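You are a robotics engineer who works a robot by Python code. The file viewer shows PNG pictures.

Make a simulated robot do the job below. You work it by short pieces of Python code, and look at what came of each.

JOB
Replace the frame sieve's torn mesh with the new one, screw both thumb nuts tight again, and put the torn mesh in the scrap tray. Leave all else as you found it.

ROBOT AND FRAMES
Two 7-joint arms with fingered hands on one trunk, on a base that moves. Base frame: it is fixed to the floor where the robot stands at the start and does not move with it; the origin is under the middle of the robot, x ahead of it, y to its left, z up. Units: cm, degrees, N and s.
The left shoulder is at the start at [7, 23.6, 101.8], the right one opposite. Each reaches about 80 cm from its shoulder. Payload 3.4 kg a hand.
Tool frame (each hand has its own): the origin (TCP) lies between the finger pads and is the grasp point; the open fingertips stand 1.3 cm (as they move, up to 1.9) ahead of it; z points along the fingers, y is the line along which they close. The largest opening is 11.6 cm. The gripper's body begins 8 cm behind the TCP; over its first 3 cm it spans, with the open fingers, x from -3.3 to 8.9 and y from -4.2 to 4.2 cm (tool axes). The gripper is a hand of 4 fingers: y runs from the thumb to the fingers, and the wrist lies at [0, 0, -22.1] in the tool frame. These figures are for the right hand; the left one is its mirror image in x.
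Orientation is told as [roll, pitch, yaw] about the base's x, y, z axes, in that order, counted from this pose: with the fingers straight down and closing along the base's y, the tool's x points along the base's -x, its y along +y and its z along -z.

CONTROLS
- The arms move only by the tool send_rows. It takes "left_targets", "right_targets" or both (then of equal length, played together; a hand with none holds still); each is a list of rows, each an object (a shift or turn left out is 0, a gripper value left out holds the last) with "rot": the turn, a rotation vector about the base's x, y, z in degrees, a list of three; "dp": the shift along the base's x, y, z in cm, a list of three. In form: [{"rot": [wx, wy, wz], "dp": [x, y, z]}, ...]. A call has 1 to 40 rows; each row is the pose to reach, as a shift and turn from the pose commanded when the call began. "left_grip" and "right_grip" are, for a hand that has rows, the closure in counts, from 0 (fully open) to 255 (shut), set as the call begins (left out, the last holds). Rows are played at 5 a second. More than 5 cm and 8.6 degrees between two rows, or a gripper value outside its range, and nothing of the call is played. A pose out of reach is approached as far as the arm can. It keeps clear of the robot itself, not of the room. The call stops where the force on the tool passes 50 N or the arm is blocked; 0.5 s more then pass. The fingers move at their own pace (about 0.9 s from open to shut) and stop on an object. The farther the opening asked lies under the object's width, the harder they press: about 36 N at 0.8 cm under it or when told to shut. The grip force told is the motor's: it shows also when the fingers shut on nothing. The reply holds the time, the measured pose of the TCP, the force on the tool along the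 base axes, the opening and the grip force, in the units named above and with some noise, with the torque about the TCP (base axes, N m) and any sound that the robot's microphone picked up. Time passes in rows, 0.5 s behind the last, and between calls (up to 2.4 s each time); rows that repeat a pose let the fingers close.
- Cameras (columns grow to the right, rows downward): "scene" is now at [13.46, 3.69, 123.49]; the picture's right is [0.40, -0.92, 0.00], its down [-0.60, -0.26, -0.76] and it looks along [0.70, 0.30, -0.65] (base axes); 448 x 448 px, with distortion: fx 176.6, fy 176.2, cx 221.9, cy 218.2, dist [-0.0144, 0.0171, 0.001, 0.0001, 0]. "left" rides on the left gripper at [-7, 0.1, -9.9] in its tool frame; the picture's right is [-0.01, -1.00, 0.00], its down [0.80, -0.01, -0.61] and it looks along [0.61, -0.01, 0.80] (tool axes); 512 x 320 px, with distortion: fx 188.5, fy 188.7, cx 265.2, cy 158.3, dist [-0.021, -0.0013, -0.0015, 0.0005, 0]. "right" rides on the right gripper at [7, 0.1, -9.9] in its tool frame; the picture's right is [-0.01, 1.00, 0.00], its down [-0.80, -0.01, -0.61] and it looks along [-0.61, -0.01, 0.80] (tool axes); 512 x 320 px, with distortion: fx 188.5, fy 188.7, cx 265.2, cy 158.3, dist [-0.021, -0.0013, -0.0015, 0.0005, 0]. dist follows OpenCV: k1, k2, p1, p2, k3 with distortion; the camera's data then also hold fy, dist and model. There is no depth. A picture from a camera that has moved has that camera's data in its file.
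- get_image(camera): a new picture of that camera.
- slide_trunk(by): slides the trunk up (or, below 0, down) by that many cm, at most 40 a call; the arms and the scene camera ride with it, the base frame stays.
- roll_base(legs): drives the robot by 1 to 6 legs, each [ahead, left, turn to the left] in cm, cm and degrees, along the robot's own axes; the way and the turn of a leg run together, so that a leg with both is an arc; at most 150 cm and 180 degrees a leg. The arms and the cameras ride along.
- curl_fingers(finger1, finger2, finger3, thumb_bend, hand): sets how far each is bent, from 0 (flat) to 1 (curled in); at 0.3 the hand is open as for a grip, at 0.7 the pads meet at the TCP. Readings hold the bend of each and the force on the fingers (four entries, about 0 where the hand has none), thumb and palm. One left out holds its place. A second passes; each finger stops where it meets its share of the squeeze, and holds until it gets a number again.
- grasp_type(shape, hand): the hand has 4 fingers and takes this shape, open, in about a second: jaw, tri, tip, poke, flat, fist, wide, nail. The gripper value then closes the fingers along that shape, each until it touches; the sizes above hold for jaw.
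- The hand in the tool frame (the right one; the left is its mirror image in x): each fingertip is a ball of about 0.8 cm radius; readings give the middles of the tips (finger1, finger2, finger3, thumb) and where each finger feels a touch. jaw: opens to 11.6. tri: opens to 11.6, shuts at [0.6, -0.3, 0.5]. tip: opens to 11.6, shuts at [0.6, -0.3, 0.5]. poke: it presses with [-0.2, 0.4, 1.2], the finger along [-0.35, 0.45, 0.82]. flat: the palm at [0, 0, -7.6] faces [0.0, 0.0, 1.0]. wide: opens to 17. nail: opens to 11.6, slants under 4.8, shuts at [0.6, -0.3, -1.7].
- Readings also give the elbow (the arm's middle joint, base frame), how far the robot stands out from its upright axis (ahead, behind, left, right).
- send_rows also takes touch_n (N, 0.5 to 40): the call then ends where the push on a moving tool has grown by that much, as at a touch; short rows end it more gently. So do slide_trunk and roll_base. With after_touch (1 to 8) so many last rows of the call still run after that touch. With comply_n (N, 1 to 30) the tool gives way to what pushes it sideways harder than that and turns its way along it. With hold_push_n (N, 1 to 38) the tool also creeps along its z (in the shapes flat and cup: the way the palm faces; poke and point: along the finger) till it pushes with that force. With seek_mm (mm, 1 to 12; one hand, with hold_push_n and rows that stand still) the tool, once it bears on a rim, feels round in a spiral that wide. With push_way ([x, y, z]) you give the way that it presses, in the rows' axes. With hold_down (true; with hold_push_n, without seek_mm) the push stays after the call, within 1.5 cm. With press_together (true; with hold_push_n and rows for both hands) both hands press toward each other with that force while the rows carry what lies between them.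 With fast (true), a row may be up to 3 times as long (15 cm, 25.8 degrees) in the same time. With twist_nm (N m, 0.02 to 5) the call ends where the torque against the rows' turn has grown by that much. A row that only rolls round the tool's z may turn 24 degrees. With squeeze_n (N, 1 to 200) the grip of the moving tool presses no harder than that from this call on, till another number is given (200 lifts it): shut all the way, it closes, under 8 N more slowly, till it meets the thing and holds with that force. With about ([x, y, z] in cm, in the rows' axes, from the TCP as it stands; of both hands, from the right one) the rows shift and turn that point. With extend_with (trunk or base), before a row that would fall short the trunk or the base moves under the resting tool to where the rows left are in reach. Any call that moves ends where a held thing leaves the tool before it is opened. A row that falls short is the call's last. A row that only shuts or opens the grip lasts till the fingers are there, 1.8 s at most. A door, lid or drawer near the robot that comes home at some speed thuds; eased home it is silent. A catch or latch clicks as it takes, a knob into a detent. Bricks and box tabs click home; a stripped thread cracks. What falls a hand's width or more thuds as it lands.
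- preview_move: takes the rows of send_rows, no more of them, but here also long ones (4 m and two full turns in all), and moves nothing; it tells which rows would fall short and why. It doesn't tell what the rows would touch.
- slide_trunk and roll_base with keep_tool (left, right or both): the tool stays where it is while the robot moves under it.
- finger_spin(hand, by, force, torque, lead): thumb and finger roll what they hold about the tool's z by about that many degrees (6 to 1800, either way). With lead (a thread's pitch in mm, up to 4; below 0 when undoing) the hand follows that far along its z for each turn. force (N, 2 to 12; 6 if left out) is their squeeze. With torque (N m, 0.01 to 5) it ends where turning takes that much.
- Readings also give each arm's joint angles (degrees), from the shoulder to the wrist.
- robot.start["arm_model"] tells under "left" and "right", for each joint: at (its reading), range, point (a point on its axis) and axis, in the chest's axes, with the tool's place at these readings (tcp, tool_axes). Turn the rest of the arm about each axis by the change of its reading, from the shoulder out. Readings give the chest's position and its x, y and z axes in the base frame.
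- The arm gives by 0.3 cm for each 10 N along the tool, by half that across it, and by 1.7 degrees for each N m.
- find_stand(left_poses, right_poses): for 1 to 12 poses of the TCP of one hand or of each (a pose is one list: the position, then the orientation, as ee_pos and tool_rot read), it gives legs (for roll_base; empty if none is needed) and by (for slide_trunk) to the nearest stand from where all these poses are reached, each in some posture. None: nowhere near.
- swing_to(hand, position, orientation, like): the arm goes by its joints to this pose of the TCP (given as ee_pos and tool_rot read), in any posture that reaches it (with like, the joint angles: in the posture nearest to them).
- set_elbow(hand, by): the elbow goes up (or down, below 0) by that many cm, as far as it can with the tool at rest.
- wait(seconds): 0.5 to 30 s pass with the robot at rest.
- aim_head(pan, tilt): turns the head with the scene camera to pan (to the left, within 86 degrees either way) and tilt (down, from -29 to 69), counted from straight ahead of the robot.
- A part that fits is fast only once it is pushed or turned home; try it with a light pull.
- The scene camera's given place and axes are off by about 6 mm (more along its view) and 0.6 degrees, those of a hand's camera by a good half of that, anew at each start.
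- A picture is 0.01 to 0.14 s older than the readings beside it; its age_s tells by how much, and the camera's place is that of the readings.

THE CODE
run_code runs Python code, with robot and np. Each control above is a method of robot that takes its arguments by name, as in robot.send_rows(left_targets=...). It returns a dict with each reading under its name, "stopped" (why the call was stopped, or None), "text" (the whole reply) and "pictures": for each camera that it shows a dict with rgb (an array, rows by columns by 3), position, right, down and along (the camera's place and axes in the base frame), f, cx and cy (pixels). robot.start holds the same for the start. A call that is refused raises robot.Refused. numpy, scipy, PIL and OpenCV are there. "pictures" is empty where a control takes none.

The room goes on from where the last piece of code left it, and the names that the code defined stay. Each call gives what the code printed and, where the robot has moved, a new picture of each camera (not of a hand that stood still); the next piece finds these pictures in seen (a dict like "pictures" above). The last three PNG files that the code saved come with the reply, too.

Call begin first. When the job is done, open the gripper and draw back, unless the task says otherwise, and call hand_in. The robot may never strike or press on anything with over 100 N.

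Request:
begin()

```text
The code runs in /workdir/runs/start0.
clock: 0.0
left_ee_pos: [32.7, 31.7, 93.36]
left_tool_rot: [-0.1, 0.1, 0.0]
left_ft_force: [-0.1, -0.3, -0.4]
left_wrist_torque: [0.03, -0.03, -0.01]
left_width: 11.62
left_finger_force: 0.1
left_shape: jaw
left_bend: [0.3, 0.3, 0.3, 0.3]
left_finger forces: [0.0, 0.0, 0.0, 0.0, 0.0, 0.1]
left_fingertips: [[-1.9, 6.55, 0.5], [1.92, 6.57, 0.52], [1.86, -6.57, 0.44], [-1.92, -6.58, 0.51]]
left_joint angles: [67.3, 82.4, -37.0, 129.2, 108.0, -115.1, 139.5]
left_elbow: [12.9, 50.74, 102.07]
right_ee_pos: [41.12, 0.38, 101.12]
right_tool_rot: [-0.1, 0.1, -0.1]
right_ft_force: [1.3, 0.6, -0.7]
right_wrist_torque: [0.03, 0.01, 0.0]
right_width: 11.6
right_finger_force: 0.1
right_shape: jaw
right_bend: [0.3, 0.3, 0.3, 0.3]
right_finger forces: [0.1, 0.1, 0.0, 0.0, 0.1, 0.1]
right_fingertips: [[1.91, 6.62, 0.48], [-1.87, 6.63, 0.52], [-1.83, -6.59, 0.46], [1.97, -6.51, 0.5]]
right_joint angles: [104.9, 10.7, -68.4, 84.4, -76.6, 115.0, 169.5]
right_elbow: [33.14, -25.86, 109.95]
trunk travel left (down, up): [-52.5, 41.5]
robot x, y, heading: [0.17, 0.09, -0.2]
stands out: [45.3, 26.3, 57.5, 32.8]
chest position: [0.29, 0.08, 101.79]
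chest axes: [[1.0, 0.0, -0.0023], [0.0, 1.0, -0.0013], [0.0023, 0.0013, 1.0]]
head pan, tilt: [23.3, 40.6]
at 0 s; pictures: scene, right, left
```

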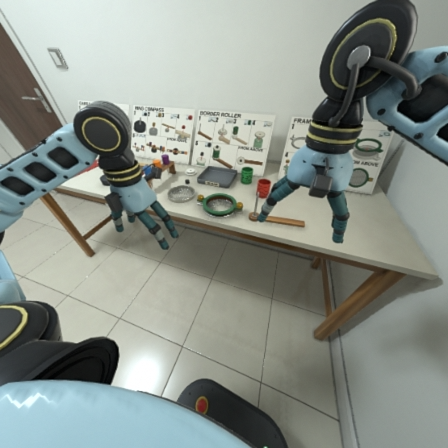

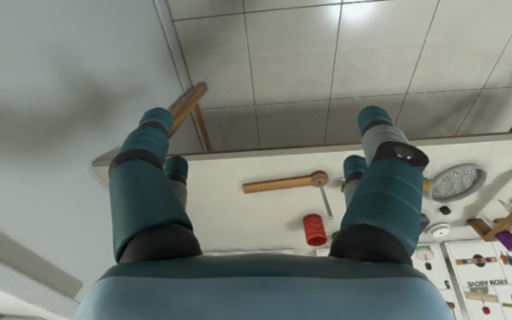

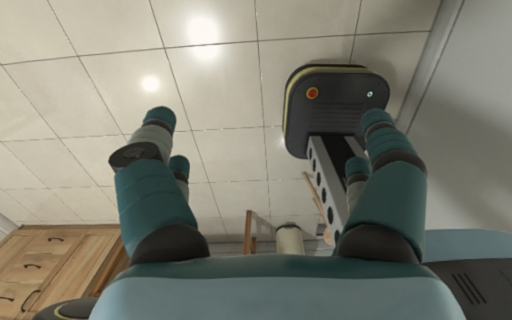

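```python
from PIL import Image
import cv2
print(robot.start.keys())
for k,v in robot.start['pictures'].items():
    print(k,{a:(b if a!='rgb' else b.shape) for a,b in v.items()})
print(robot.start['arm_model'])
def up(p,box=None,s=3,name='a.png'):
    im=Image.fromarray(p['rgb'])
    if box: im=im.crop(box)
    im=im.resize((int(im.width*s),int(im.height*s)),Image.LANCZOS); im.save(name)
up(robot.start['pictures']['scene'],(60,80,400,260),4)
```

```text
dict_keys(['stopped', 'text', 'clock', 'left_ee_pos', 'left_tool_rot', 'left_ft_force', 'left_wrist_torque', 'left_width', 'left_finger_force', 'left_shape', 'left_bend', 'left_finger forces', 'left_fingertips', 'left_joint angles', 'left_elbow', 'right_ee_pos', 'right_tool_rot', 'right_ft_force', 'right_wrist_torque', 'right_width', 'right_finger_force', 'right_shape', 'right_bend', 'right_finger forces', 'right_fingertips', 'right_joint angles', 'right_elbow', 'trunk travel left (down, up)', 'robot x, y, heading', 'stands out', 'chest position', 'chest axes', 'head pan, tilt', 'pictures', 'arm_model'])
scene {'position': array([ 13.46,   3.69, 123.49]), 'right': array([ 3.963e-01, -9.181e-01,  3.000e-04]), 'down': array([-0.5993, -0.2589, -0.7575]), 'along': array([ 0.6955,  0.3   , -0.6529]), 'f': 176.6, 'cx': 221.9, 'cy': 218.2, 'fy': 176.2, 'dist': array([-0.0144,  0.0171,  0.001 ,  0.0001,  0.    ]), 'model': 'radial', 'age_s': 0.04, 'rgb': (448, 448, 3)}
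right {'position': array([ 34.18,   0.37, 111.01]), 'right': array([ 0.0086,  1.    , -0.    ]), 'down': array([ 0.7955, -0.0069,  0.6059]), 'along': array([ 0.6059, -0.0053, -0.7955]), 'f': 188.5, 'cx': 265.2, 'cy': 158.3, 'fy': 188.7, 'dist': array([-0.021 , -0.0013, -0.0015,  0.0005,  0.    ]), 'model': 'radial', 'age_s': 0.055, 'rgb': (320, 512, 3)}
left {'position': array([ 39.75,  32.02, 103.17]), 'right': array([ 1.04e-02, -1.00e+00, -9.00e-04]), 'down': array([-0.7941, -0.0088,  0.6077]), 'along': array([-0.6077, -0.0055, -0.7941]), 'f': 188.5, 'cx': 265.2, 'cy': 158.3, 'fy': 188.7, 'dist': array([-0.021 , -0.0013, -0.0015,  0.0005,  0.    ]), 'model': 'radial', 'age_s': 0.054, 'rgb': (320, 512, 3)}
{'left': {'at': [67.3, 82.38, -37.02, 129.19, 107.96, -115.12, 139.48], 'range': [[-66.0, 170.0], [-23.0, 147.0], [-147.0, 147.0], [2.0, 144.0], [-164.0, 164.0], [-115.0, 115.0], [-172.0, 172.0]], 'point': [[6.76, 16.78, 0.05], [6.76, 23.47, 0.06], [7.77, 31.61, -0.35], [12.57, 50.35, 0.16], [20.1, 45.72, 5.1], [32.22, 31.51, 13.87], [32.24, 31.52, 8.37]], 'axis': [[0.0, -1.0, -0.0013], [0.3838, -0.0012, 0.9234], [-0.1225, -0.9912, 0.0496], [0.4996, -0.1047, -0.8599], [-0.5873, 0.6888, -0.4251], [-0.7598, -0.6501, -0.0037], [-0.0032, -0.002, 1.0]], 'slides': [False, False, False, False, False, False, False], 'tcp': [32.29, 31.55, -8.27], 'tool_axes': [[-1.0, -0.0005, -0.0032], [-0.0005, 1.0, 0.002], [0.0032, 0.002, -1.0]]}, 'right': {'at': [104.88, 10.69, -68.38, 84.37, -76.56, 115.01, 169.48], 'range': [[-66.0, 170.0], [-23.0, 147.0], [-147.0, 147.0], [2.0, 144.0], [-164.0, 164.0], [-115.0, 115.0], [-172.0, 172.0]], 'point': [[6.76, -17.05, 0.0], [6.76, -23.74, -0.01], [14.55, -25.27, 2.08], [32.93, -26.21, 8.1], [37.21, -18.35, 12.84], [40.59, 0.02, 21.61], [40.61,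 0.03, 16.11]], 'axis': [[0.0, -1.0, -0.0013], [0.2591, 0.0013, -0.9659], [0.9491, -0.1859, 0.2543], [-0.3069, -0.3633, 0.8797], [0.164, 0.8903, 0.4248], [-0.9832, 0.1827, -0.0034], [0.0038, 0.0016, -1.0]], 'slides': [False, False, False, False, False, False, False], 'tcp': [40.67, 0.06, -0.53], 'tool_axes': [[-1.0, 0.0002, -0.0038], [0.0002, 1.0, 0.0016], [0.0038, 0.0016, -1.0]]}}
at 0 s; pictures: a.png
```

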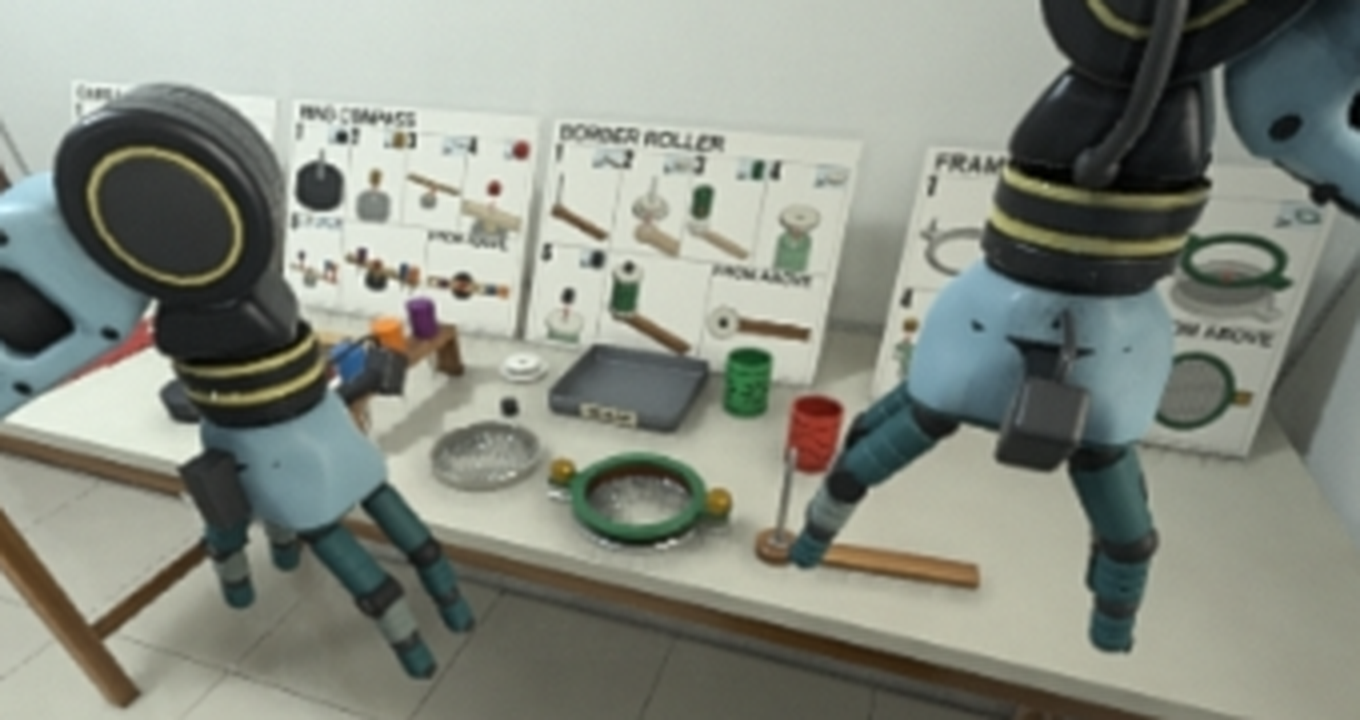

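```python
from scipy.spatial.transform import Rotation as Rot
def K(p): return np.array([[p['f'],0,p['cx']],[0,p.get('fy',p['f']),p['cy']],[0,0,1.]])
def Rc(p): return np.array([p['right'],p['down'],p['along']])
def ray(p,u,v):
    x=cv2.undistortPoints(np.array([[[u,v]]],float),K(p),np.array(p['dist'],float))[0,0]
    d=Rc(p).T@np.array([x[0],x[1],1]); return np.array(p['position'],float),d/np.linalg.norm(d)
def onz(p,u,v,z):
    o,d=ray(p,u,v); return o+d*(z-o[2])/d[2]
def proj(p,X):
    X=np.atleast_2d(np.array(X,float)); Xc=(Rc(p)@(X-p['position']).T).T
    uv,_=cv2.projectPoints(Xc,np.zeros(3),np.zeros(3),K(p),np.array(p['dist'],float)); return uv[:,0]
def tri(obs):
    A=np.zeros((3,3));b=np.zeros(3);rs=[]
    for p,u,v in obs:
        o,d=ray(p,u,v);M=np.eye(3)-np.outer(d,d);A+=M;b+=M@o;rs.append((o,d))
    X=np.linalg.solve(A,b)
    return X,[round(float(np.linalg.norm(np.cross(X-o,d))),2) for o,d in rs]
np.set_printoptions(precision=2,suppress=True)
S0=robot.start['pictures']
print('mesh',tri([(S0['scene'],181.5,194),(S0['right'],458,182)]))
print('handle end',tri([(S0['scene'],304,224),(S0['right'],244,188)]))
print('red',tri([(S0['scene'],264,182),(S0['right'],317,241)]))
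print('nut',tri([(S0['scene'],187.5,181.5),(S0['right'],445,210)]))
up(S0['right'],(200,110,512,320),4,'b.png')
```

```text
mesh (array([65.06, 44.78, 81.29]), [0.81, 0.81])
handle end (array([56.69, -3.23, 89.44]), [0.07, 0.07])
red (array([82.71, 13.87, 85.07]), [0.66, 0.66])
nut (array([76.84, 49.3 , 80.28]), [0.86, 0.86])
at 0 s; pictures: b.png
```

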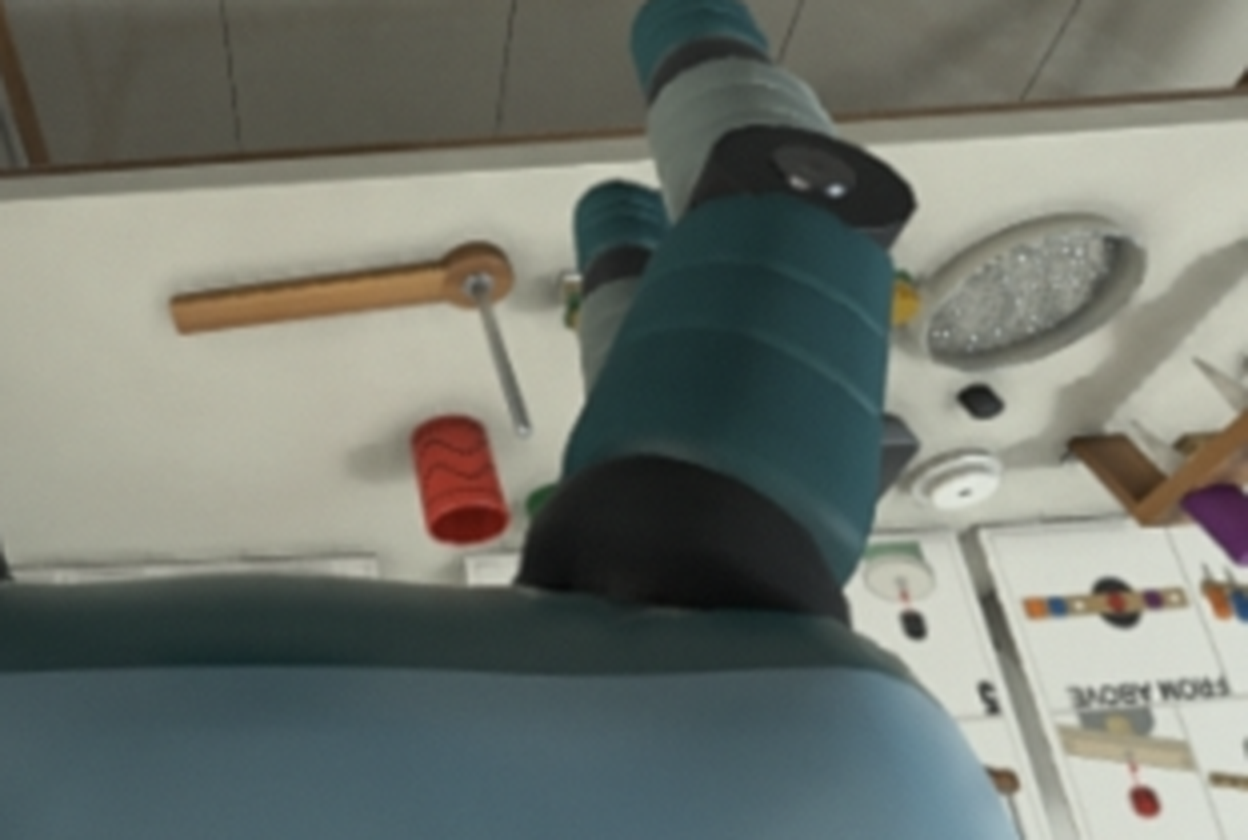

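```python
p=S0['scene']
for n,u,v in [('wall floor',333,345),('wall floor2',345,440),('leg R front',320,336),('leg L front',90,254),('leg R back',315,266)]:
    print(n,onz(p,u,v,0))
for z in (76,79,82):
  print(z)
  for n,u,v in [('corner RF',440,277),('edge',224,226),('corner L',58,187),('sieve',220,208),('mesh',181.5,195),('tray',217,178),('card bottomR',373,194),('card bottom L',280,180)]:
    print(' ',n,onz(p,u,v,z))
  p2=S0['right']
  print(' r edge',onz(p2,205,160,z),onz(p2,500,141,z),onz(p2,94,163,z),'mesh',onz(p2,458,182,z), 'handle',onz(p2,244,188,z),onz(p,304,224,z))
```

```text
wall floor [ 66.6  -43.98   0.  ]
wall floor2 [ 32.01 -45.86   0.  ]
leg R front [ 68.41 -37.1    0.  ]
leg L front [ 55.88 146.74   0.  ]
leg R back [120.22 -33.05   0.  ]
76
  corner RF [ 65.22 -43.6   76.  ]
  edge [60.07 22.9  76.  ]
  corner L [ 53.25 113.44  76.  ]
  sieve [70.06 29.02 76.  ]
  mesh [72.17 50.44 76.  ]
  tray [94.76 41.76 76.  ]
  card bottomR [110.35 -35.37  76.  ]
  card bottom L [106.52   8.9   76.  ]
 r edge [ 61.24 -14.06  76.  ] [56.52 53.34 76.  ] [ 62.   -41.53  76.  ] mesh [69.3  51.27 76.  ] handle [70.71 -5.58 76.  ] [73.77 -5.86 76.  ]
79
  corner RF [ 61.95 -40.61  79.  ]
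  edge [57.12 21.68 79.  ]
  corner L [ 50.74 106.51  79.  ]
  sieve [66.49 27.42 79.  ]
  mesh [68.47 47.49 79.  ]
  tray [89.62 39.36 79.  ]
  card bottomR [104.23 -32.9   79.  ]
  card bottom L [100.64   8.58  79.  ]
 r edge [ 58.92 -12.82  79.  ] [54.6 48.8 79. ] [ 59.61 -37.94  79.  ] mesh [66.29 46.91 79.  ] handle [67.58 -5.07 79.  ] [69.96 -5.25 79.  ]
82
  corner RF [ 58.68 -37.62  82.  ]
  edge [54.18 20.47 82.  ]
  corner L [48.23 99.57 82.  ]
  sieve [62.91 25.82 82.  ]
  mesh [64.76 44.53 82.  ]
  tray [84.48 36.95 82.  ]
  card bottomR [ 98.11 -30.44  82.  ]
  card bottom L [94.76  8.25 82.  ]
 r edge [ 56.6  -11.59  82.  ] [52.69 44.26 82.  ] [ 57.23 -34.35  82.  ] mesh [63.28 42.54 82.  ] handle [64.45 -4.56 82.  ] [66.15 -4.65 82.  ]
at 0 s; pictures: none, as the robot has not moved
```

```python
R0=np.diag([-1.,1,-1])
last={'r':robot.start}
def Rof(rpy): return Rot.from_euler('xyz',rpy,degrees=True).as_matrix()@R0
def rpyof(R): return Rot.from_matrix(R@R0.T).as_euler('xyz',degrees=True)
def upd(r): last['r']=r; return r
def pose(h): r=last['r']; return np.array(r[h+'_ee_pos'],float),Rof(r[h+'_tool_rot'])
def show(r=None,hs=('left','right')):
    r=r or last['r']
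    print('t',r['clock'],'stopped',r['stopped'])
    for h in hs:
        print(' ',h,r[h+'_ee_pos'],r[h+'_tool_rot'],'F',r[h+'_ft_force'],'T',r[h+'_wrist_torque'],'w',r[h+'_width'],'gf',r[h+'_finger_force'],'J',r[h+'_joint angles'])
def rows_to(h,pos=None,rpy=None,step=4.0,astep=7.5,n=None):
    p,R=pose(h)
    dp=np.zeros(3) if pos is None else np.array(pos,float)-p
    rv=np.zeros(3) if rpy is None else Rot.from_matrix(Rof(rpy)@R.T).as_rotvec(degrees=True)
    if n is None: n=max(1,int(np.ceil(max(np.linalg.norm(dp)/step,np.linalg.norm(rv)/astep))))
    return [{'dp':(dp*(i+1)/n).tolist(),'rot':(rv*(i+1)/n).tolist()} for i in range(n)]
def move(h,pos=None,rpy=None,step=4.0,astep=7.5,grip=None,**kw):
    a={h+'_targets':rows_to(h,pos,rpy,step,astep)}
    if grip is not None: a[h+'_grip']=grip
    r=upd(robot.send_rows(**a,**kw)); 
    if r['stopped']: print('STOP',r['stopped'])
    return r
def prev(h,pos=None,rpy=None):
    r=robot.preview_move(**{h+'_targets':rows_to(h,pos,rpy)}); print(r['text'] if isinstance(r,dict) else r)
r=upd(robot.slide_trunk(by=10)); print(r['text'])
prev('right',[55,-14,108],[0,-40,0])
```

```text
clock: 1.9
left_ee_pos: [32.75, 31.82, 103.23]
left_tool_rot: [-0.2, 0.2, 0.0]
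left_ft_force: [0.5, 0.0, -0.8]
left_wrist_torque: [0.0, 0.0, -0.02]
left_width: 11.62
left_finger_force: 0.2
left_shape: jaw
left_bend: [0.3, 0.3, 0.3, 0.3]
left_finger forces: [0.1, 0.0, 0.0, 0.0, 0.0, 0.0]
left_fingertips: [[-1.9, 6.55, 0.5], [1.92, 6.57, 0.52], [1.86, -6.57, 0.44], [-1.92, -6.58, 0.51]]
left_joint angles: [64.6, 82.4, -34.7, 129.4, 107.6, -115.1, 139.4]
left_elbow: [12.63, 50.48, 111.84]
right_ee_pos: [41.34, 0.29, 111.05]
right_tool_rot: [-0.1, 0.2, -0.1]
right_ft_force: [0.4, -0.1, -0.2]
right_wrist_torque: [-0.03, -0.02, -0.04]
right_width: 11.6
right_finger_force: 0.1
right_shape: jaw
right_bend: [0.3, 0.3, 0.3, 0.3]
right_finger forces: [0.1, 0.1, 0.0, 0.0, 0.0, 0.0]
right_fingertips: [[1.91, 6.62, 0.48], [-1.87, 6.63, 0.52], [-1.83, -6.59, 0.46], [1.97, -6.51, 0.5]]
right_joint angles: [104.4, 10.7, -68.2, 84.6, -76.9, 115.1, 169.6]
right_elbow: [33.32, -26.15, 119.77]
trunk travel left (down, up): [-62.5, 31.5]
robot x, y, heading: [0.17, 0.09, -0.2]
stands out: [45.4, 26.3, 57.6, 32.8]
chest position: [0.22, 0.25, 112.01]
chest axes: [[1.0, 0.0, -0.0024], [0.0, 1.0, -0.0013], [0.0024, 0.0013, 1.0]]
head pan, tilt: [23.3, 40.6]
every row is in reach
right fingertips at the last pose, as now bent (base frame): [[53.5, -7.5, 106.5], [56.4, -7.5, 108.9], [56.5, -20.7, 108.9], [53.6, -20.7, 106.5]]
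at 2 s; pictures: scene, right, left
```

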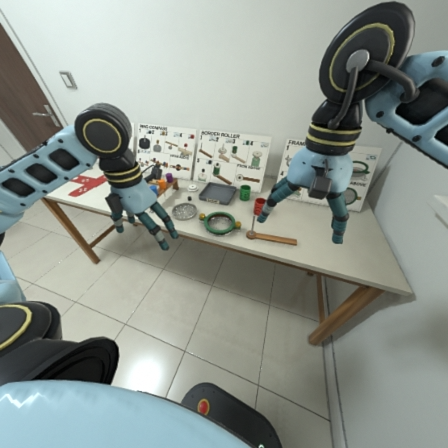

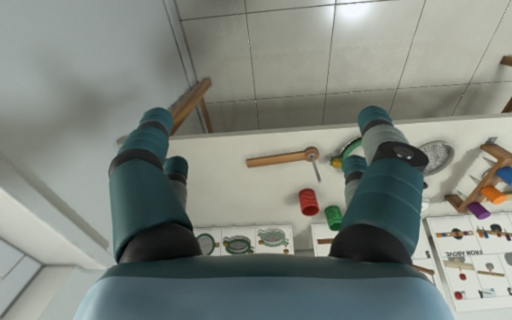

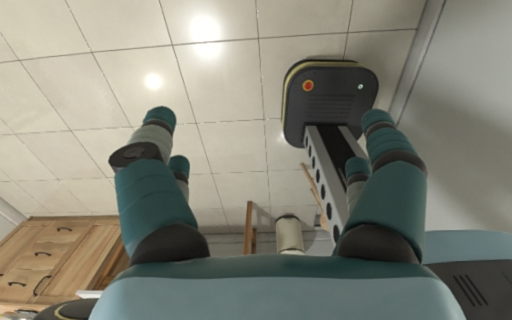

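```python
prev('right',[78,-13,102],[0,-45,0])
r=move('right',[60,-13,108],[0,-45,0]); show(r)
r=move('right',[78,-13,102],[0,-45,0]); show(r)
p=robot.get_image(camera='right')['pictures']['right']
im=Image.fromarray(p['rgb']).rotate(180); im=im.crop((100,40,400,280)).resize((1350,1080),Image.LANCZOS); im.save('a.png')
```

```text
every row is in reach
right fingertips at the last pose, as now bent (base frame): [[76.7, -6.5, 100.4], [79.4, -6.5, 103.1], [79.4, -19.7, 103.1], [76.7, -19.7, 100.4]]
t 4.5 stopped None
  left [32.65, 31.8, 103.22] [-0.2, 0.1, 0.0] F [0.3, 0.0, 0.4] T [-0.01, 0.03, 0.03] w 11.62 gf 0.1 J [65.0, 82.1, -34.5, 129.1, 107.9, -115.6, 139.5]
  right [59.69, -12.98, 108.06] [0.1, -44.8, 0.3] F [-0.6, -0.5, 0.5] T [0.0, -0.02, -0.01] w 11.6 gf 0.0 J [103.3, 40.2, -84.2, 104.2, -117.0, 81.4, 154.7]
t 6.1 stopped None
  left [32.62, 31.82, 103.24] [-0.2, 0.1, 0.0] F [-0.2, 0.9, 0.3] T [0.0, -0.01, 0.0] w 11.62 gf 0.0 J [65.1, 82.1, -34.4, 129.3, 108.0, -115.6, 139.7]
  right [78.07, -13.14, 102.23] [-0.2, -45.3, -0.1] F [-0.2, -0.8, 0.3] T [0.03, -0.01, -0.01] w 11.6 gf 0.0 J [94.4, 9.7, -84.1, 38.9, -116.8, 58.5, 124.9]
at 6 s; pictures: scene, right, a.png
```

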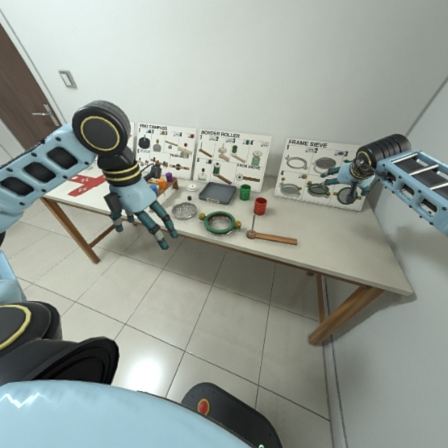

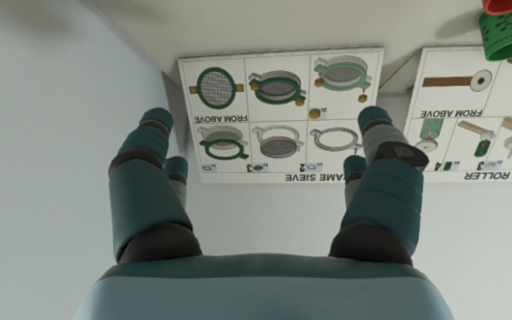

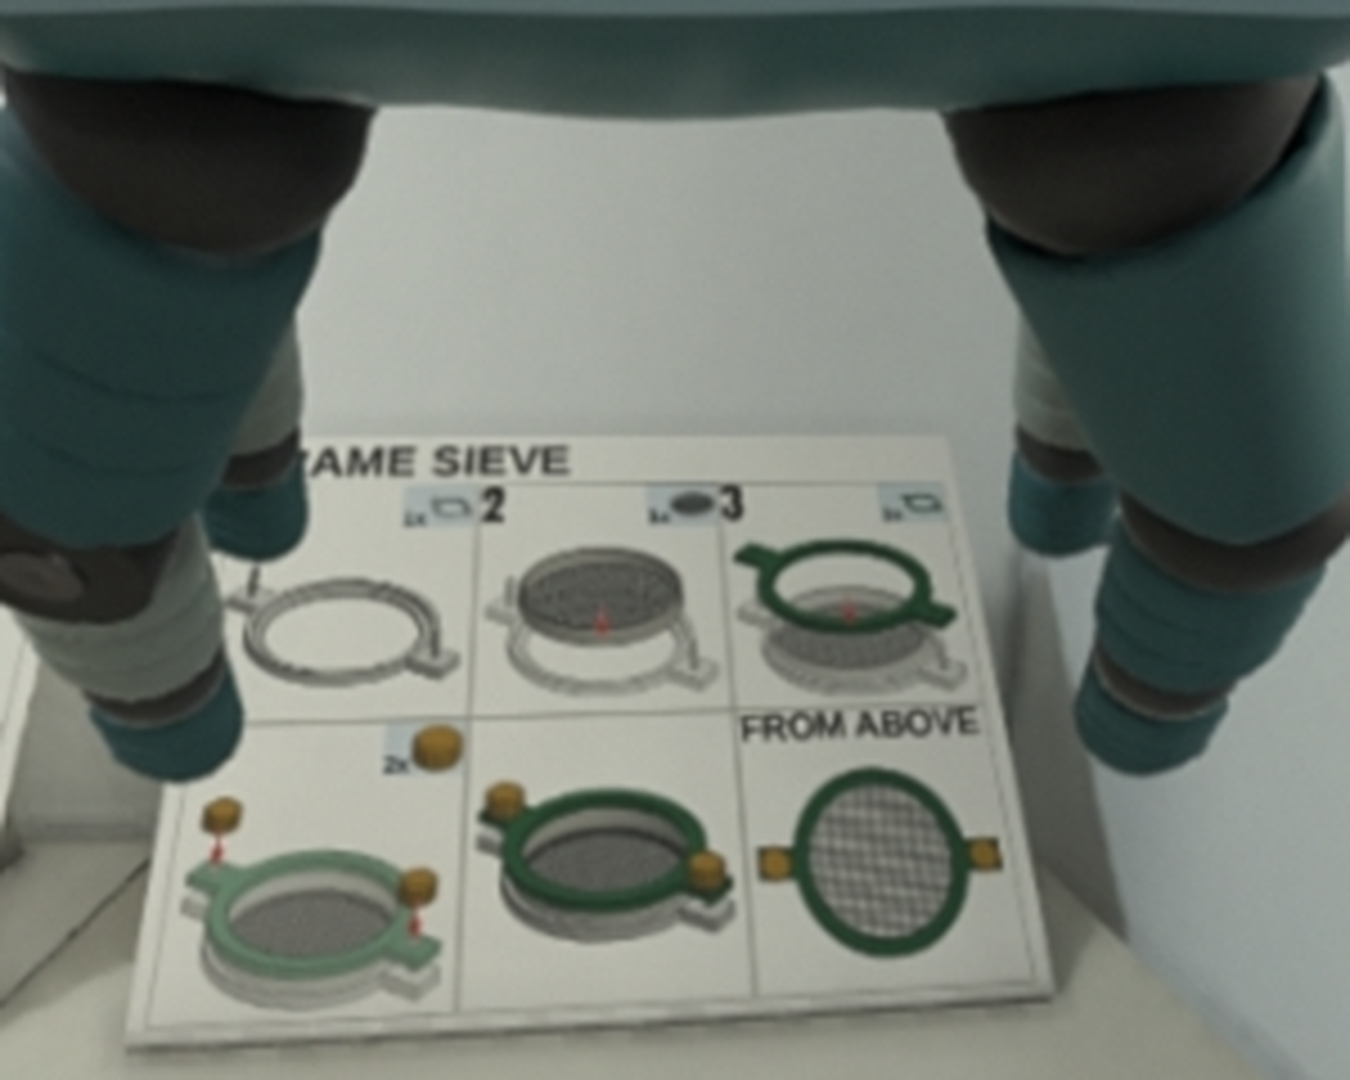

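```python
r=move('right',[55,-16,108],[0,-25,0])
r=move('right',[42,-16,106],[0,0,0]); show(r)
r=upd(robot.slide_trunk(by=8))
r=upd(robot.roll_base(legs=[[0,27,0],[15,0,0]])); print(r['text'])
r=upd(robot.aim_head(pan=0,tilt=50))
```

```text
t 9.1 stopped None
  left [32.66, 31.78, 103.24] [-0.2, 0.2, 0.0] F [-0.2, 0.8, -1.1] T [0.01, 0.02, 0.01] w 11.62 gf 0.1 J [67.9, 82.7, -38.0, 129.2, 108.0, -114.7, 139.2]
  right [42.03, -15.99, 106.32] [-0.1, 0.6, -0.1] F [0.3, -1.0, -0.2] T [0.03, 0.03, 0.0] w 11.6 gf 0.1 J [113.0, 45.5, -87.1, 106.3, -68.3, 103.7, 154.0]
clock: 14.3
left_ee_pos: [48.08, 58.41, 111.22]
left_tool_rot: [-0.1, 0.3, -0.1]
left_ft_force: [0.2, -0.9, 0.2]
left_wrist_torque: [0.01, 0.04, -0.01]
left_width: 11.62
left_finger_force: 0.1
left_shape: jaw
left_bend: [0.3, 0.3, 0.3, 0.3]
left_finger forces: [0.0, 0.0, 0.1, 0.1, 0.1, 0.1]
left_fingertips: [[-1.9, 6.55, 0.5], [1.92, 6.57, 0.52], [1.86, -6.57, 0.44], [-1.92, -6.58, 0.51]]
left_joint angles: [67.5, 82.2, -37.1, 128.9, 108.1, -115.4, 139.4]
left_elbow: [27.84, 77.22, 119.7]
right_ee_pos: [57.0, 10.7, 114.13]
right_tool_rot: [-0.1, 0.8, -0.1]
right_ft_force: [0.0, -0.5, 0.2]
right_wrist_torque: [0.01, 0.0, -0.01]
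right_width: 11.6
right_finger_force: 0.2
right_shape: jaw
right_bend: [0.3, 0.3, 0.3, 0.3]
right_finger forces: [0.1, 0.0, 0.1, 0.1, 0.1, 0.1]
right_fingertips: [[1.91, 6.62, 0.48], [-1.87, 6.63, 0.52], [-1.83, -6.59, 0.46], [1.97, -6.51, 0.5]]
right_joint angles: [113.8, 45.4, -87.7, 106.0, -67.7, 103.8, 153.8]
right_elbow: [41.38, -14.44, 128.26]
trunk travel left (down, up): [-70.3, 23.7]
robot x, y, heading: [15.09, 26.62, -0.1]
stands out: [47.1, 26.3, 57.5, 47.4]
chest position: [15.58, 26.93, 119.56]
chest axes: [[1.0, -0.0025, -0.0038], [0.0025, 1.0, -0.0006], [0.0038, 0.0006, 1.0]]
head pan, tilt: [23.3, 40.6]
at 16 s; pictures: scene, right, left
```

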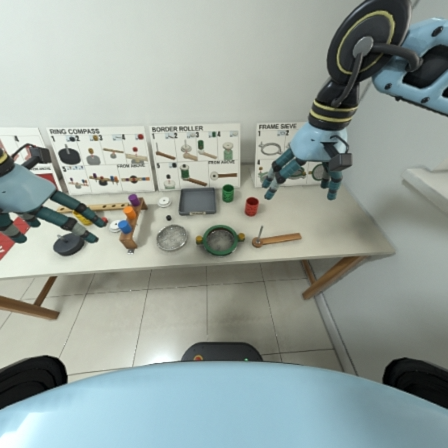

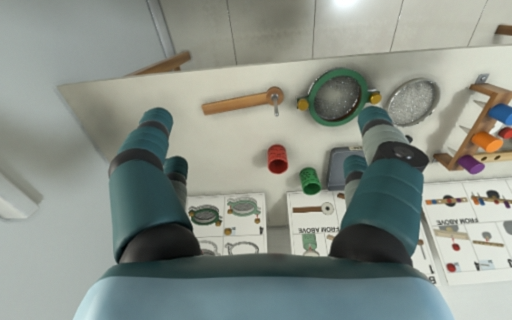

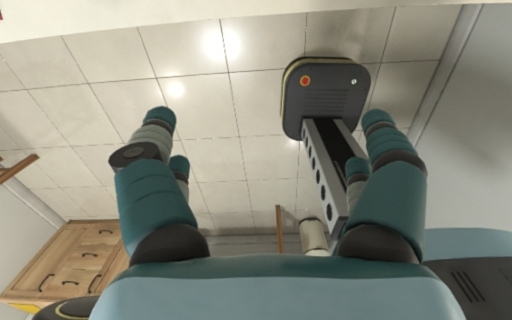

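```python
V={}
def snap(name,cam='right'):
    p=robot.get_image(camera=cam)['pictures'][cam]; V[name]=p; return p
snap('r0'); snap('s0','scene')
prev('right',[60,27,98],[0,0,0])
r=move('right',[60,20,104],[0,0,0]); show(r,['right']); snap('r1')
r=move('right',[60,27,97],[0,0,0]); show(r,['right']); snap('r2')
up(V['r2'],(130,0,400,200),5,'a.png')
```

```text
every row is in reach
right fingertips at the last pose, as now bent (base frame): [[58.1, 33.6, 97.5], [61.9, 33.6, 97.5], [61.9, 20.4, 97.4], [58.1, 20.4, 97.4]]
t 16.9 stopped None
  right [59.8, 19.9, 103.85] [-0.2, 0.3, 0.3] F [-0.8, 0.1, 0.0] T [0.0, -0.04, 0.0] w 11.6 gf 0.0 J [103.2, 29.2, -94.1, 99.6, -78.1, 90.7, 159.7]
t 18.1 stopped None
  right [60.03, 26.8, 97.08] [0.1, -0.1, -0.4] F [0.3, 0.0, -0.4] T [0.0, 0.02, 0.0] w 11.6 gf 0.1 J [96.5, 16.0, -97.9, 91.5, -84.0, 83.5, 165.0]
at 18 s; pictures: scene, right, a.png
```

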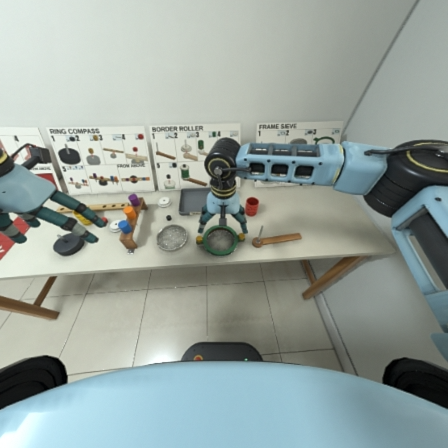

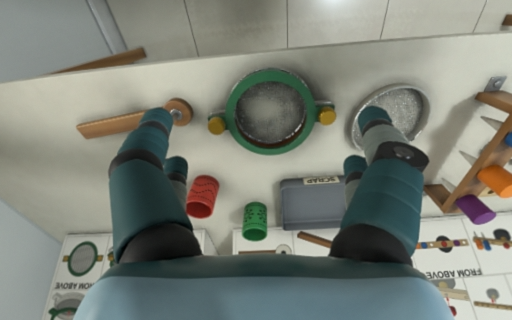

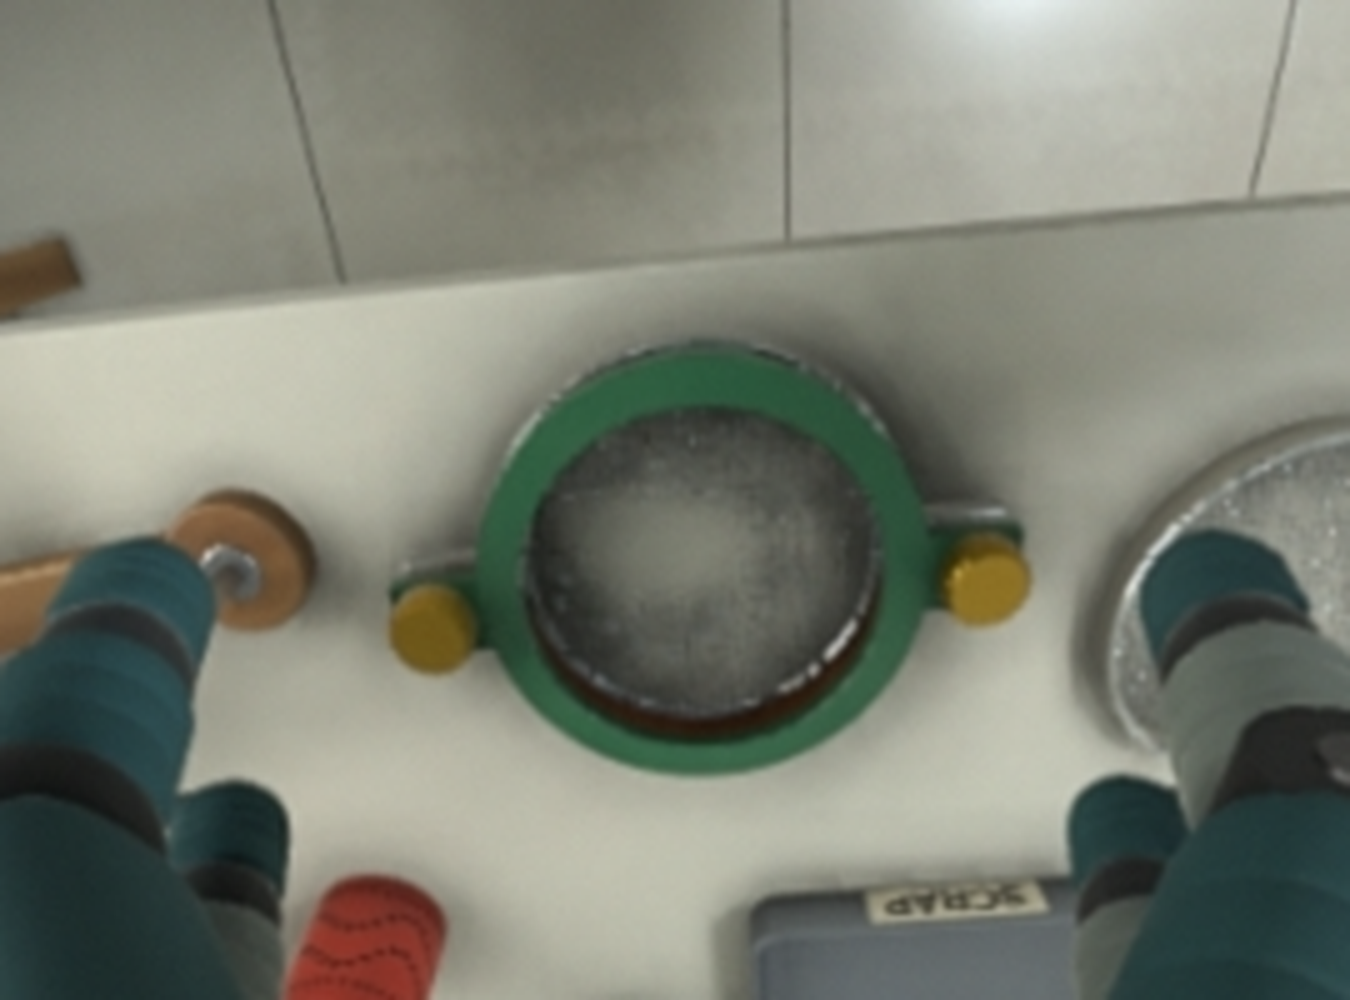

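```python
def blobs(p,lo,hi,amin=8):
    hsv=cv2.cvtColor(p['rgb'],cv2.COLOR_RGB2HSV)
    m=cv2.inRange(hsv,np.array(lo),np.array(hi))
    n,l,st,c=cv2.connectedComponentsWithStats(m)
    return [(c[i].round(1),st[i]) for i in range(1,n) if st[i,4]>=amin]
for k in ['r0','r1','r2','s0']:
    print(k,V[k]['position'],blobs(V[k],(19,150,70),(30,255,255)))
up(V['r1'],(130,0,400,200),5,'a.png')
up(V['s0'],(140,170,320,280),7,'b.png')
```

```text
r0 [ 49.96  10.72 124.06] [(array([374.7,  97.8]), array([370,  93,  10,  10,  75], dtype=int32)), (array([302.5, 104.3]), array([298, 100,  10,  10,  76], dtype=int32)), (array([227.3, 231.2]), array([226, 230,   4,   4,  10], dtype=int32))]
r1 [ 52.96  19.89 113.86] [(array([356.6, 101.8]), array([350,  96,  14,  13, 141], dtype=int32)), (array([263.2, 109.5]), array([257, 104,  13,  12, 121], dtype=int32))]
r2 [ 52.85  27.02 106.99] [(array([326.5, 115.8]), array([319, 108,  16,  16, 202], dtype=int32)), (array([216.1, 125.8]), array([209, 118,  15,  16, 185], dtype=int32))]
s0 [ 28.41  26.85 139.91] [(array([ 81.9, 218.2]), array([ 73, 211,  18,  14,  80], dtype=int32)), (array([240.9, 236. ]), array([239, 234,   5,   5,  20], dtype=int32)), (array([198.7, 239.2]), array([197, 237,   5,   5,  20], dtype=int32))]
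at 18 s; pictures: a.png, b.png
```

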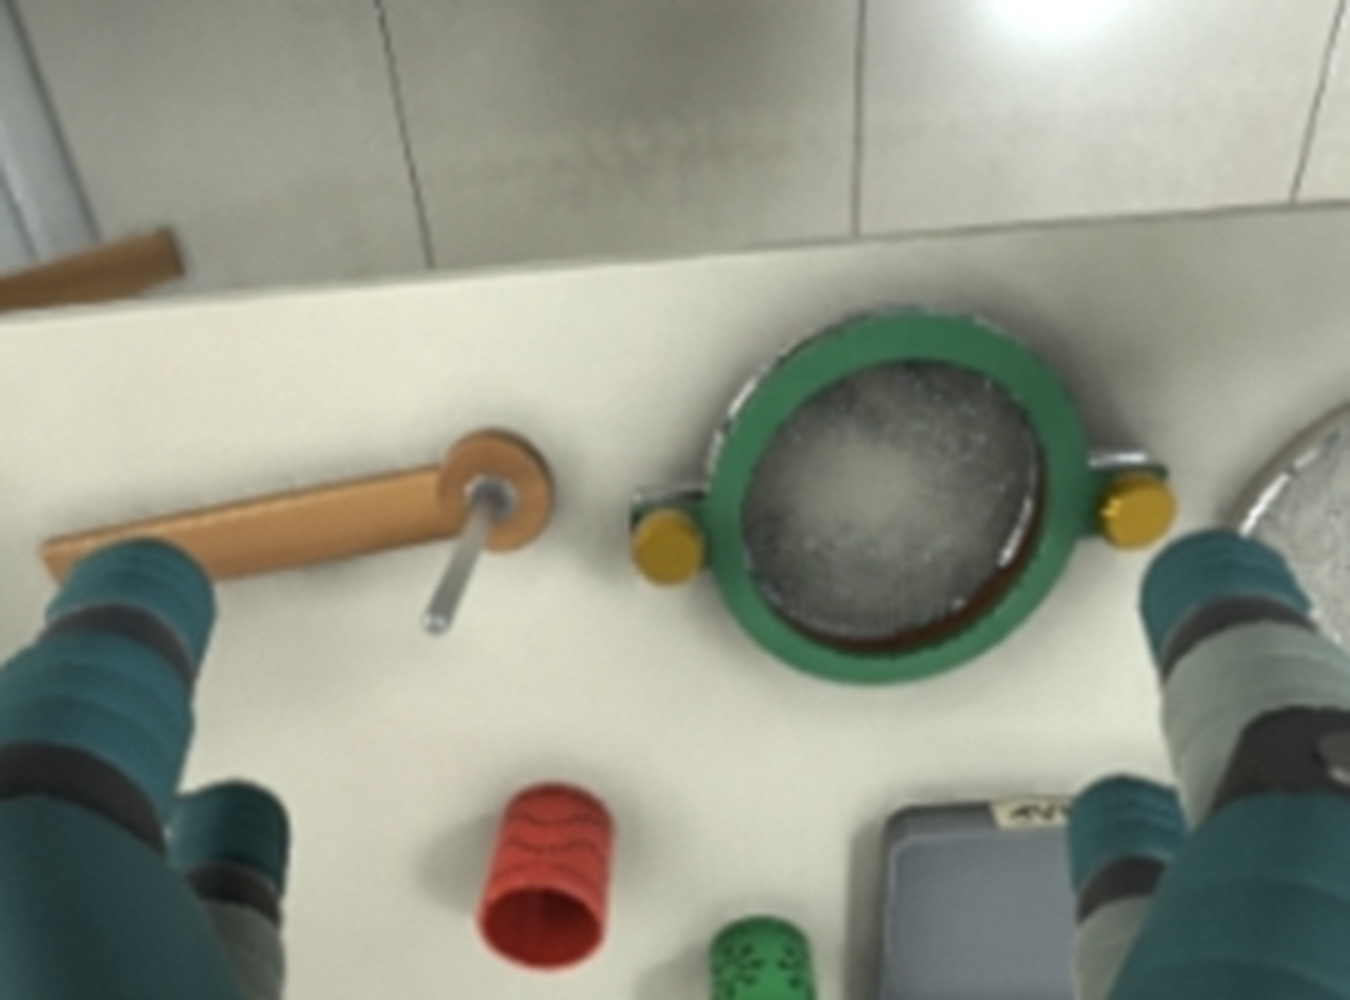

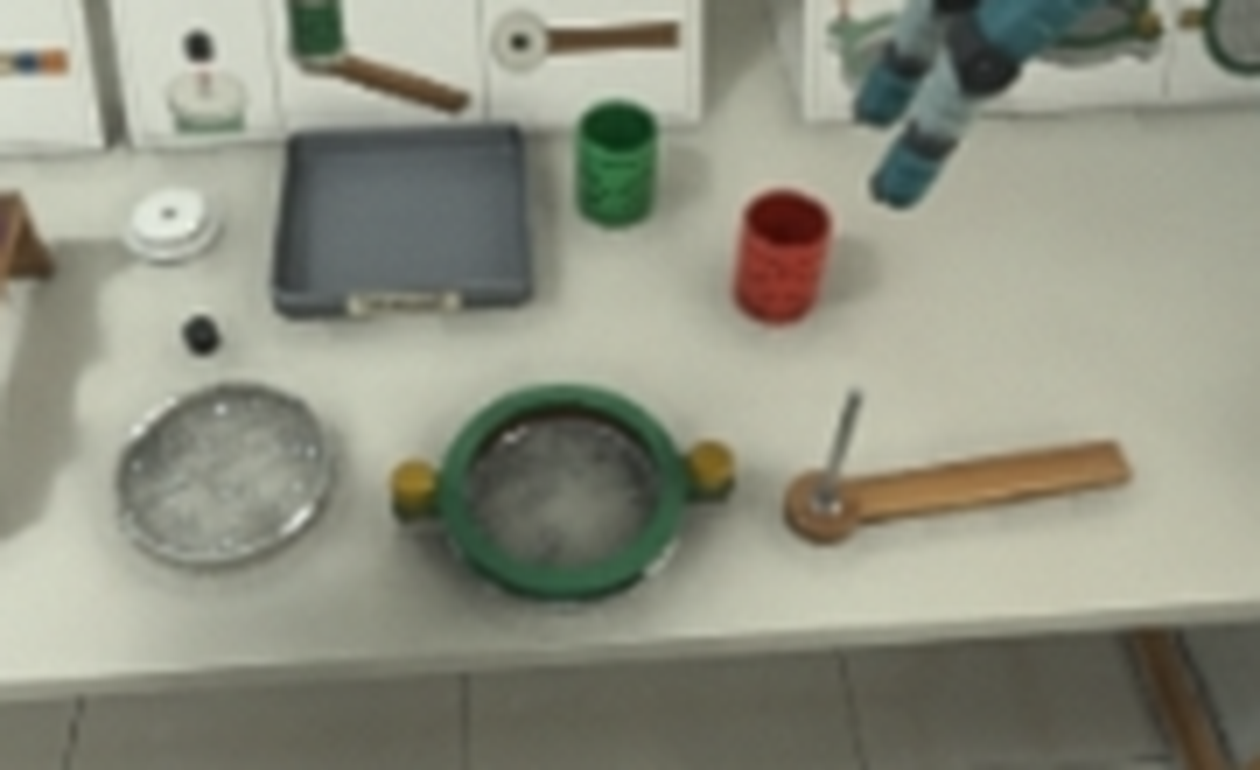

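```python
print('L',tri([(V['r0'],374.7,97.8),(V['r1'],356.6,101.8),(V['r2'],326.5,115.8)]))
print('R',tri([(V['r0'],302.5,104.3),(V['r1'],263.2,109.5),(V['r2'],216.1,125.8)]))
print('L',tri([(V['s0'],198.7,239.2),(V['r2'],326.5,115.8)]))
print('R',tri([(V['s0'],240.9,236),(V['r2'],216.1,125.8)]))
print('pin top',tri([(V['s0'],140+854/7-.5,170+396/7-.5),(V['r1'],130+436/5-.5,622/5-.5)]))
print('pin base',tri([(V['s0'],140+823/7-.5,170+503/7-.5),(V['r1'],130+490/5-.5,498/5-.5),(V['r2'],130+232/5-.5,572/5-.5)]))
```

```text
L (array([65.35, 36.35, 80.23]), [0.07, 0.15, 0.09])
R (array([66.55, 19.32, 80.72]), [0.04, 0.17, 0.14])
L (array([63.26, 34.85, 85.54]), [0.52, 0.52])
R (array([64.58, 20.16, 85.41]), [0.67, 0.67])
pin top (array([62.37, 14.33, 95.19]), [0.17, 0.17])
pin base (array([64.62, 13.37, 81.42]), [0.7, 0.22, 0.7])
at 18 s; pictures: none, as the robot has not moved
```

```python
r=move('right',[50,27,96],[0,-15,0]); show(r,['right']); snap('r3')
prev('right',[53,27,85],[0,-35,0])
r=move('right',[53,27,85],[0,-35,0]); show(r,['right']); snap('r4')
def upr(p,box,s,name):
    im=Image.fromarray(p['rgb']).crop(box); im=im.resize((int(im.width*s),int(im.height*s)),Image.LANCZOS).rotate(180); im.save(name)
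upr(V['r4'],(170,80,370,200),7,'a.png')
for k in ['r3','r4']:
    print(k,V[k]['position'],blobs(V[k],(19,150,70),(30,255,255)))
```

```text
t 20.3 stopped None
  right [49.77, 27.21, 96.31] [0.2, -15.0, 0.1] F [-0.4, 0.1, 0.2] T [-0.01, 0.04, -0.01] w 11.6 gf 0.0 J [157.9, -16.7, -134.8, 123.6, -41.0, 23.9, 173.7]
right hand would fall short: row 1, 2, 3 (row 1: the arm would meet the robot's body; short by 3.9 cm and 7.0 degrees; another posture of the arm reaches the last pose; with extend_with the robot looks for a place from which the rows are in reach)
right fingertips at the last pose, as now bent (base frame): [[52.1, 33.7, 83.2], [55.2, 33.7, 85.4], [55.2, 20.5, 85.4], [52.1, 20.5, 83.2]]
t 21.4 stopped None
  right [49.85, 27.29, 96.16] [0.2, -15.0, 0.1] F [0.0, -0.7, 0.2] T [-0.01, -0.02, 0.04] w 11.6 gf 0.0 J [157.7, -16.8, -135.1, 123.6, -41.0, 23.6, 173.5]
r3 [ 40.5   27.27 103.91] [(array([314.1, 140. ]), array([308, 134,  13,  12, 119], dtype=int32)), (array([221.8, 145.7]), array([216, 140,  13,  12, 115], dtype=int32)), (array([504.1, 170.6]), array([492, 156,  20,  35, 431], dtype=int32))]
r4 [ 40.61  27.29 104.01] [(array([314. , 140.1]), array([308, 134,  13,  13, 126], dtype=int32)), (array([222. , 145.7]), array([216, 140,  13,  12, 117], dtype=int32)), (array([504.3, 170.9]), array([492, 156,  20,  35, 417], dtype=int32))]
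at 21 s; pictures: scene, right, a.png
```

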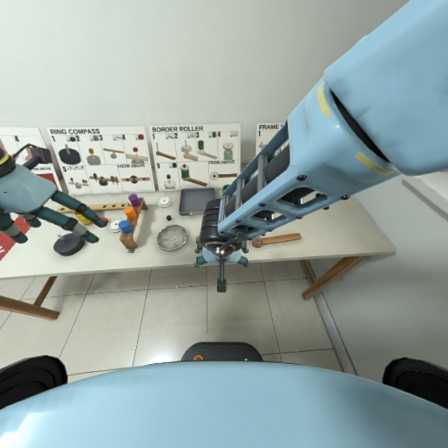

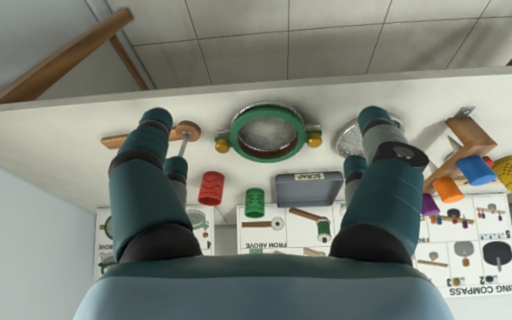

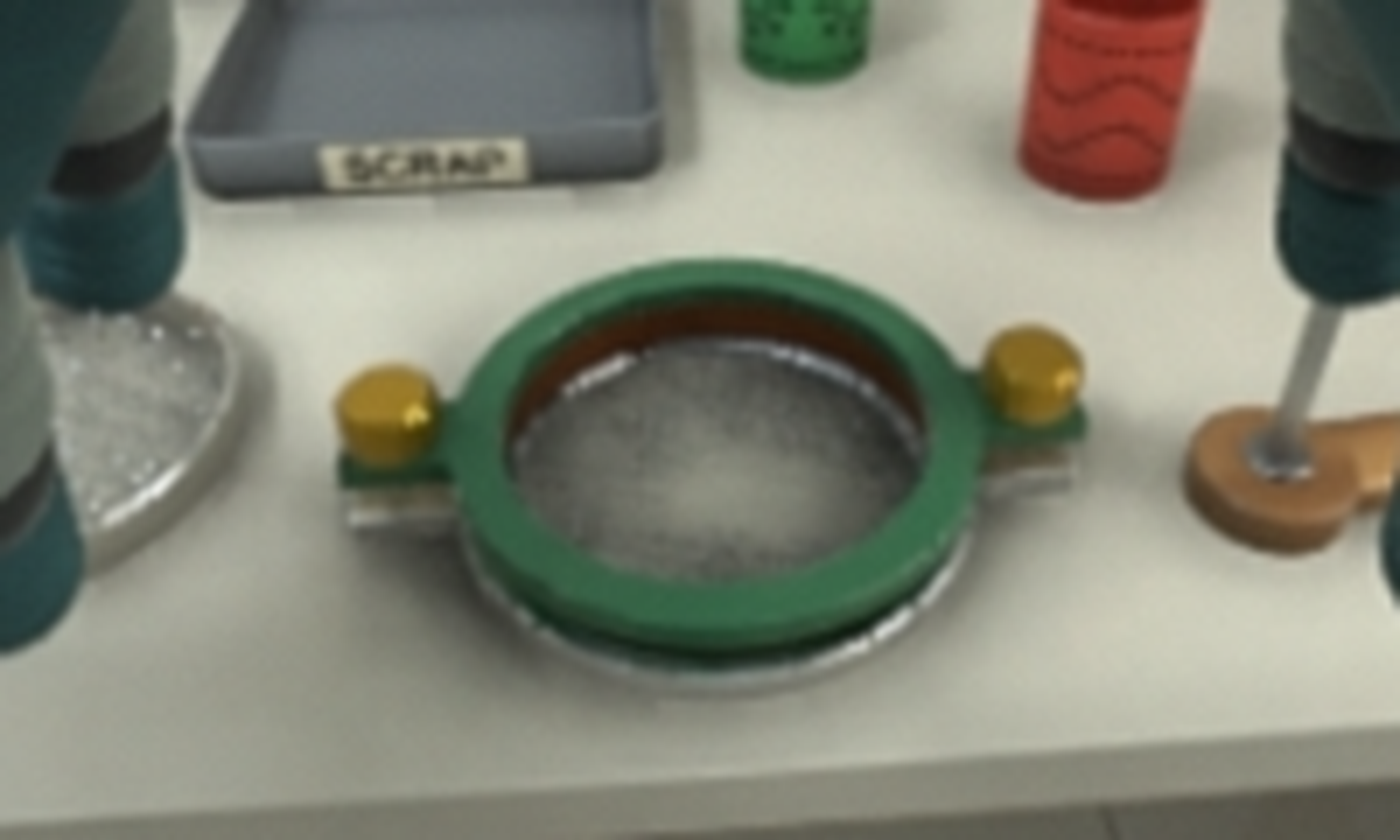

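```python
TP={}
def snap(name,cam='right'):
    r=robot.get_image(camera=cam); p=r['pictures'][cam]; V[name]=p
    if cam!='scene' and (cam+'_ee_pos') in r: TP[name]=(np.array(r[cam+'_ee_pos']),np.array(r[cam+'_tool_rot']))
    return p
r=move('right',[62,27,97],[0,0,0]); show(r,['right'])
r=move('right',[64,28,92],[0,0,0]); show(r,['right']); robot.wait(seconds=0.5); snap('c0')
print(TP)
prev('right',[66,28,94],[0,0,90])
upr(V['c0'],(150,10,380,170),6,'a.png')
```

```text
t 22.8 stopped None
  right [62.33, 26.75, 96.9] [0.0, -0.2, 0.3] F [0.4, -0.1, 0.4] T [0.0, -0.01, 0.02] w 11.6 gf 0.1 J [127.7, -3.6, -138.9, 85.1, -36.8, 55.2, 142.9]
t 23.7 stopped None
  right [64.02, 28.14, 91.99] [-0.2, 0.1, -0.3] F [0.6, 0.9, -1.6] T [0.02, -0.01, 0.02] w 11.6 gf 0.0 J [116.4, -5.2, -137.1, 76.8, -44.9, 55.6, 145.8]
{}
every row is in reach
right fingertips at the last pose, as now bent (base frame): [[59.3, 26.1, 93.4], [59.3, 29.9, 93.4], [72.5, 29.9, 93.4], [72.5, 26.1, 93.4]]
at 24 s; pictures: scene, right, a.png
```

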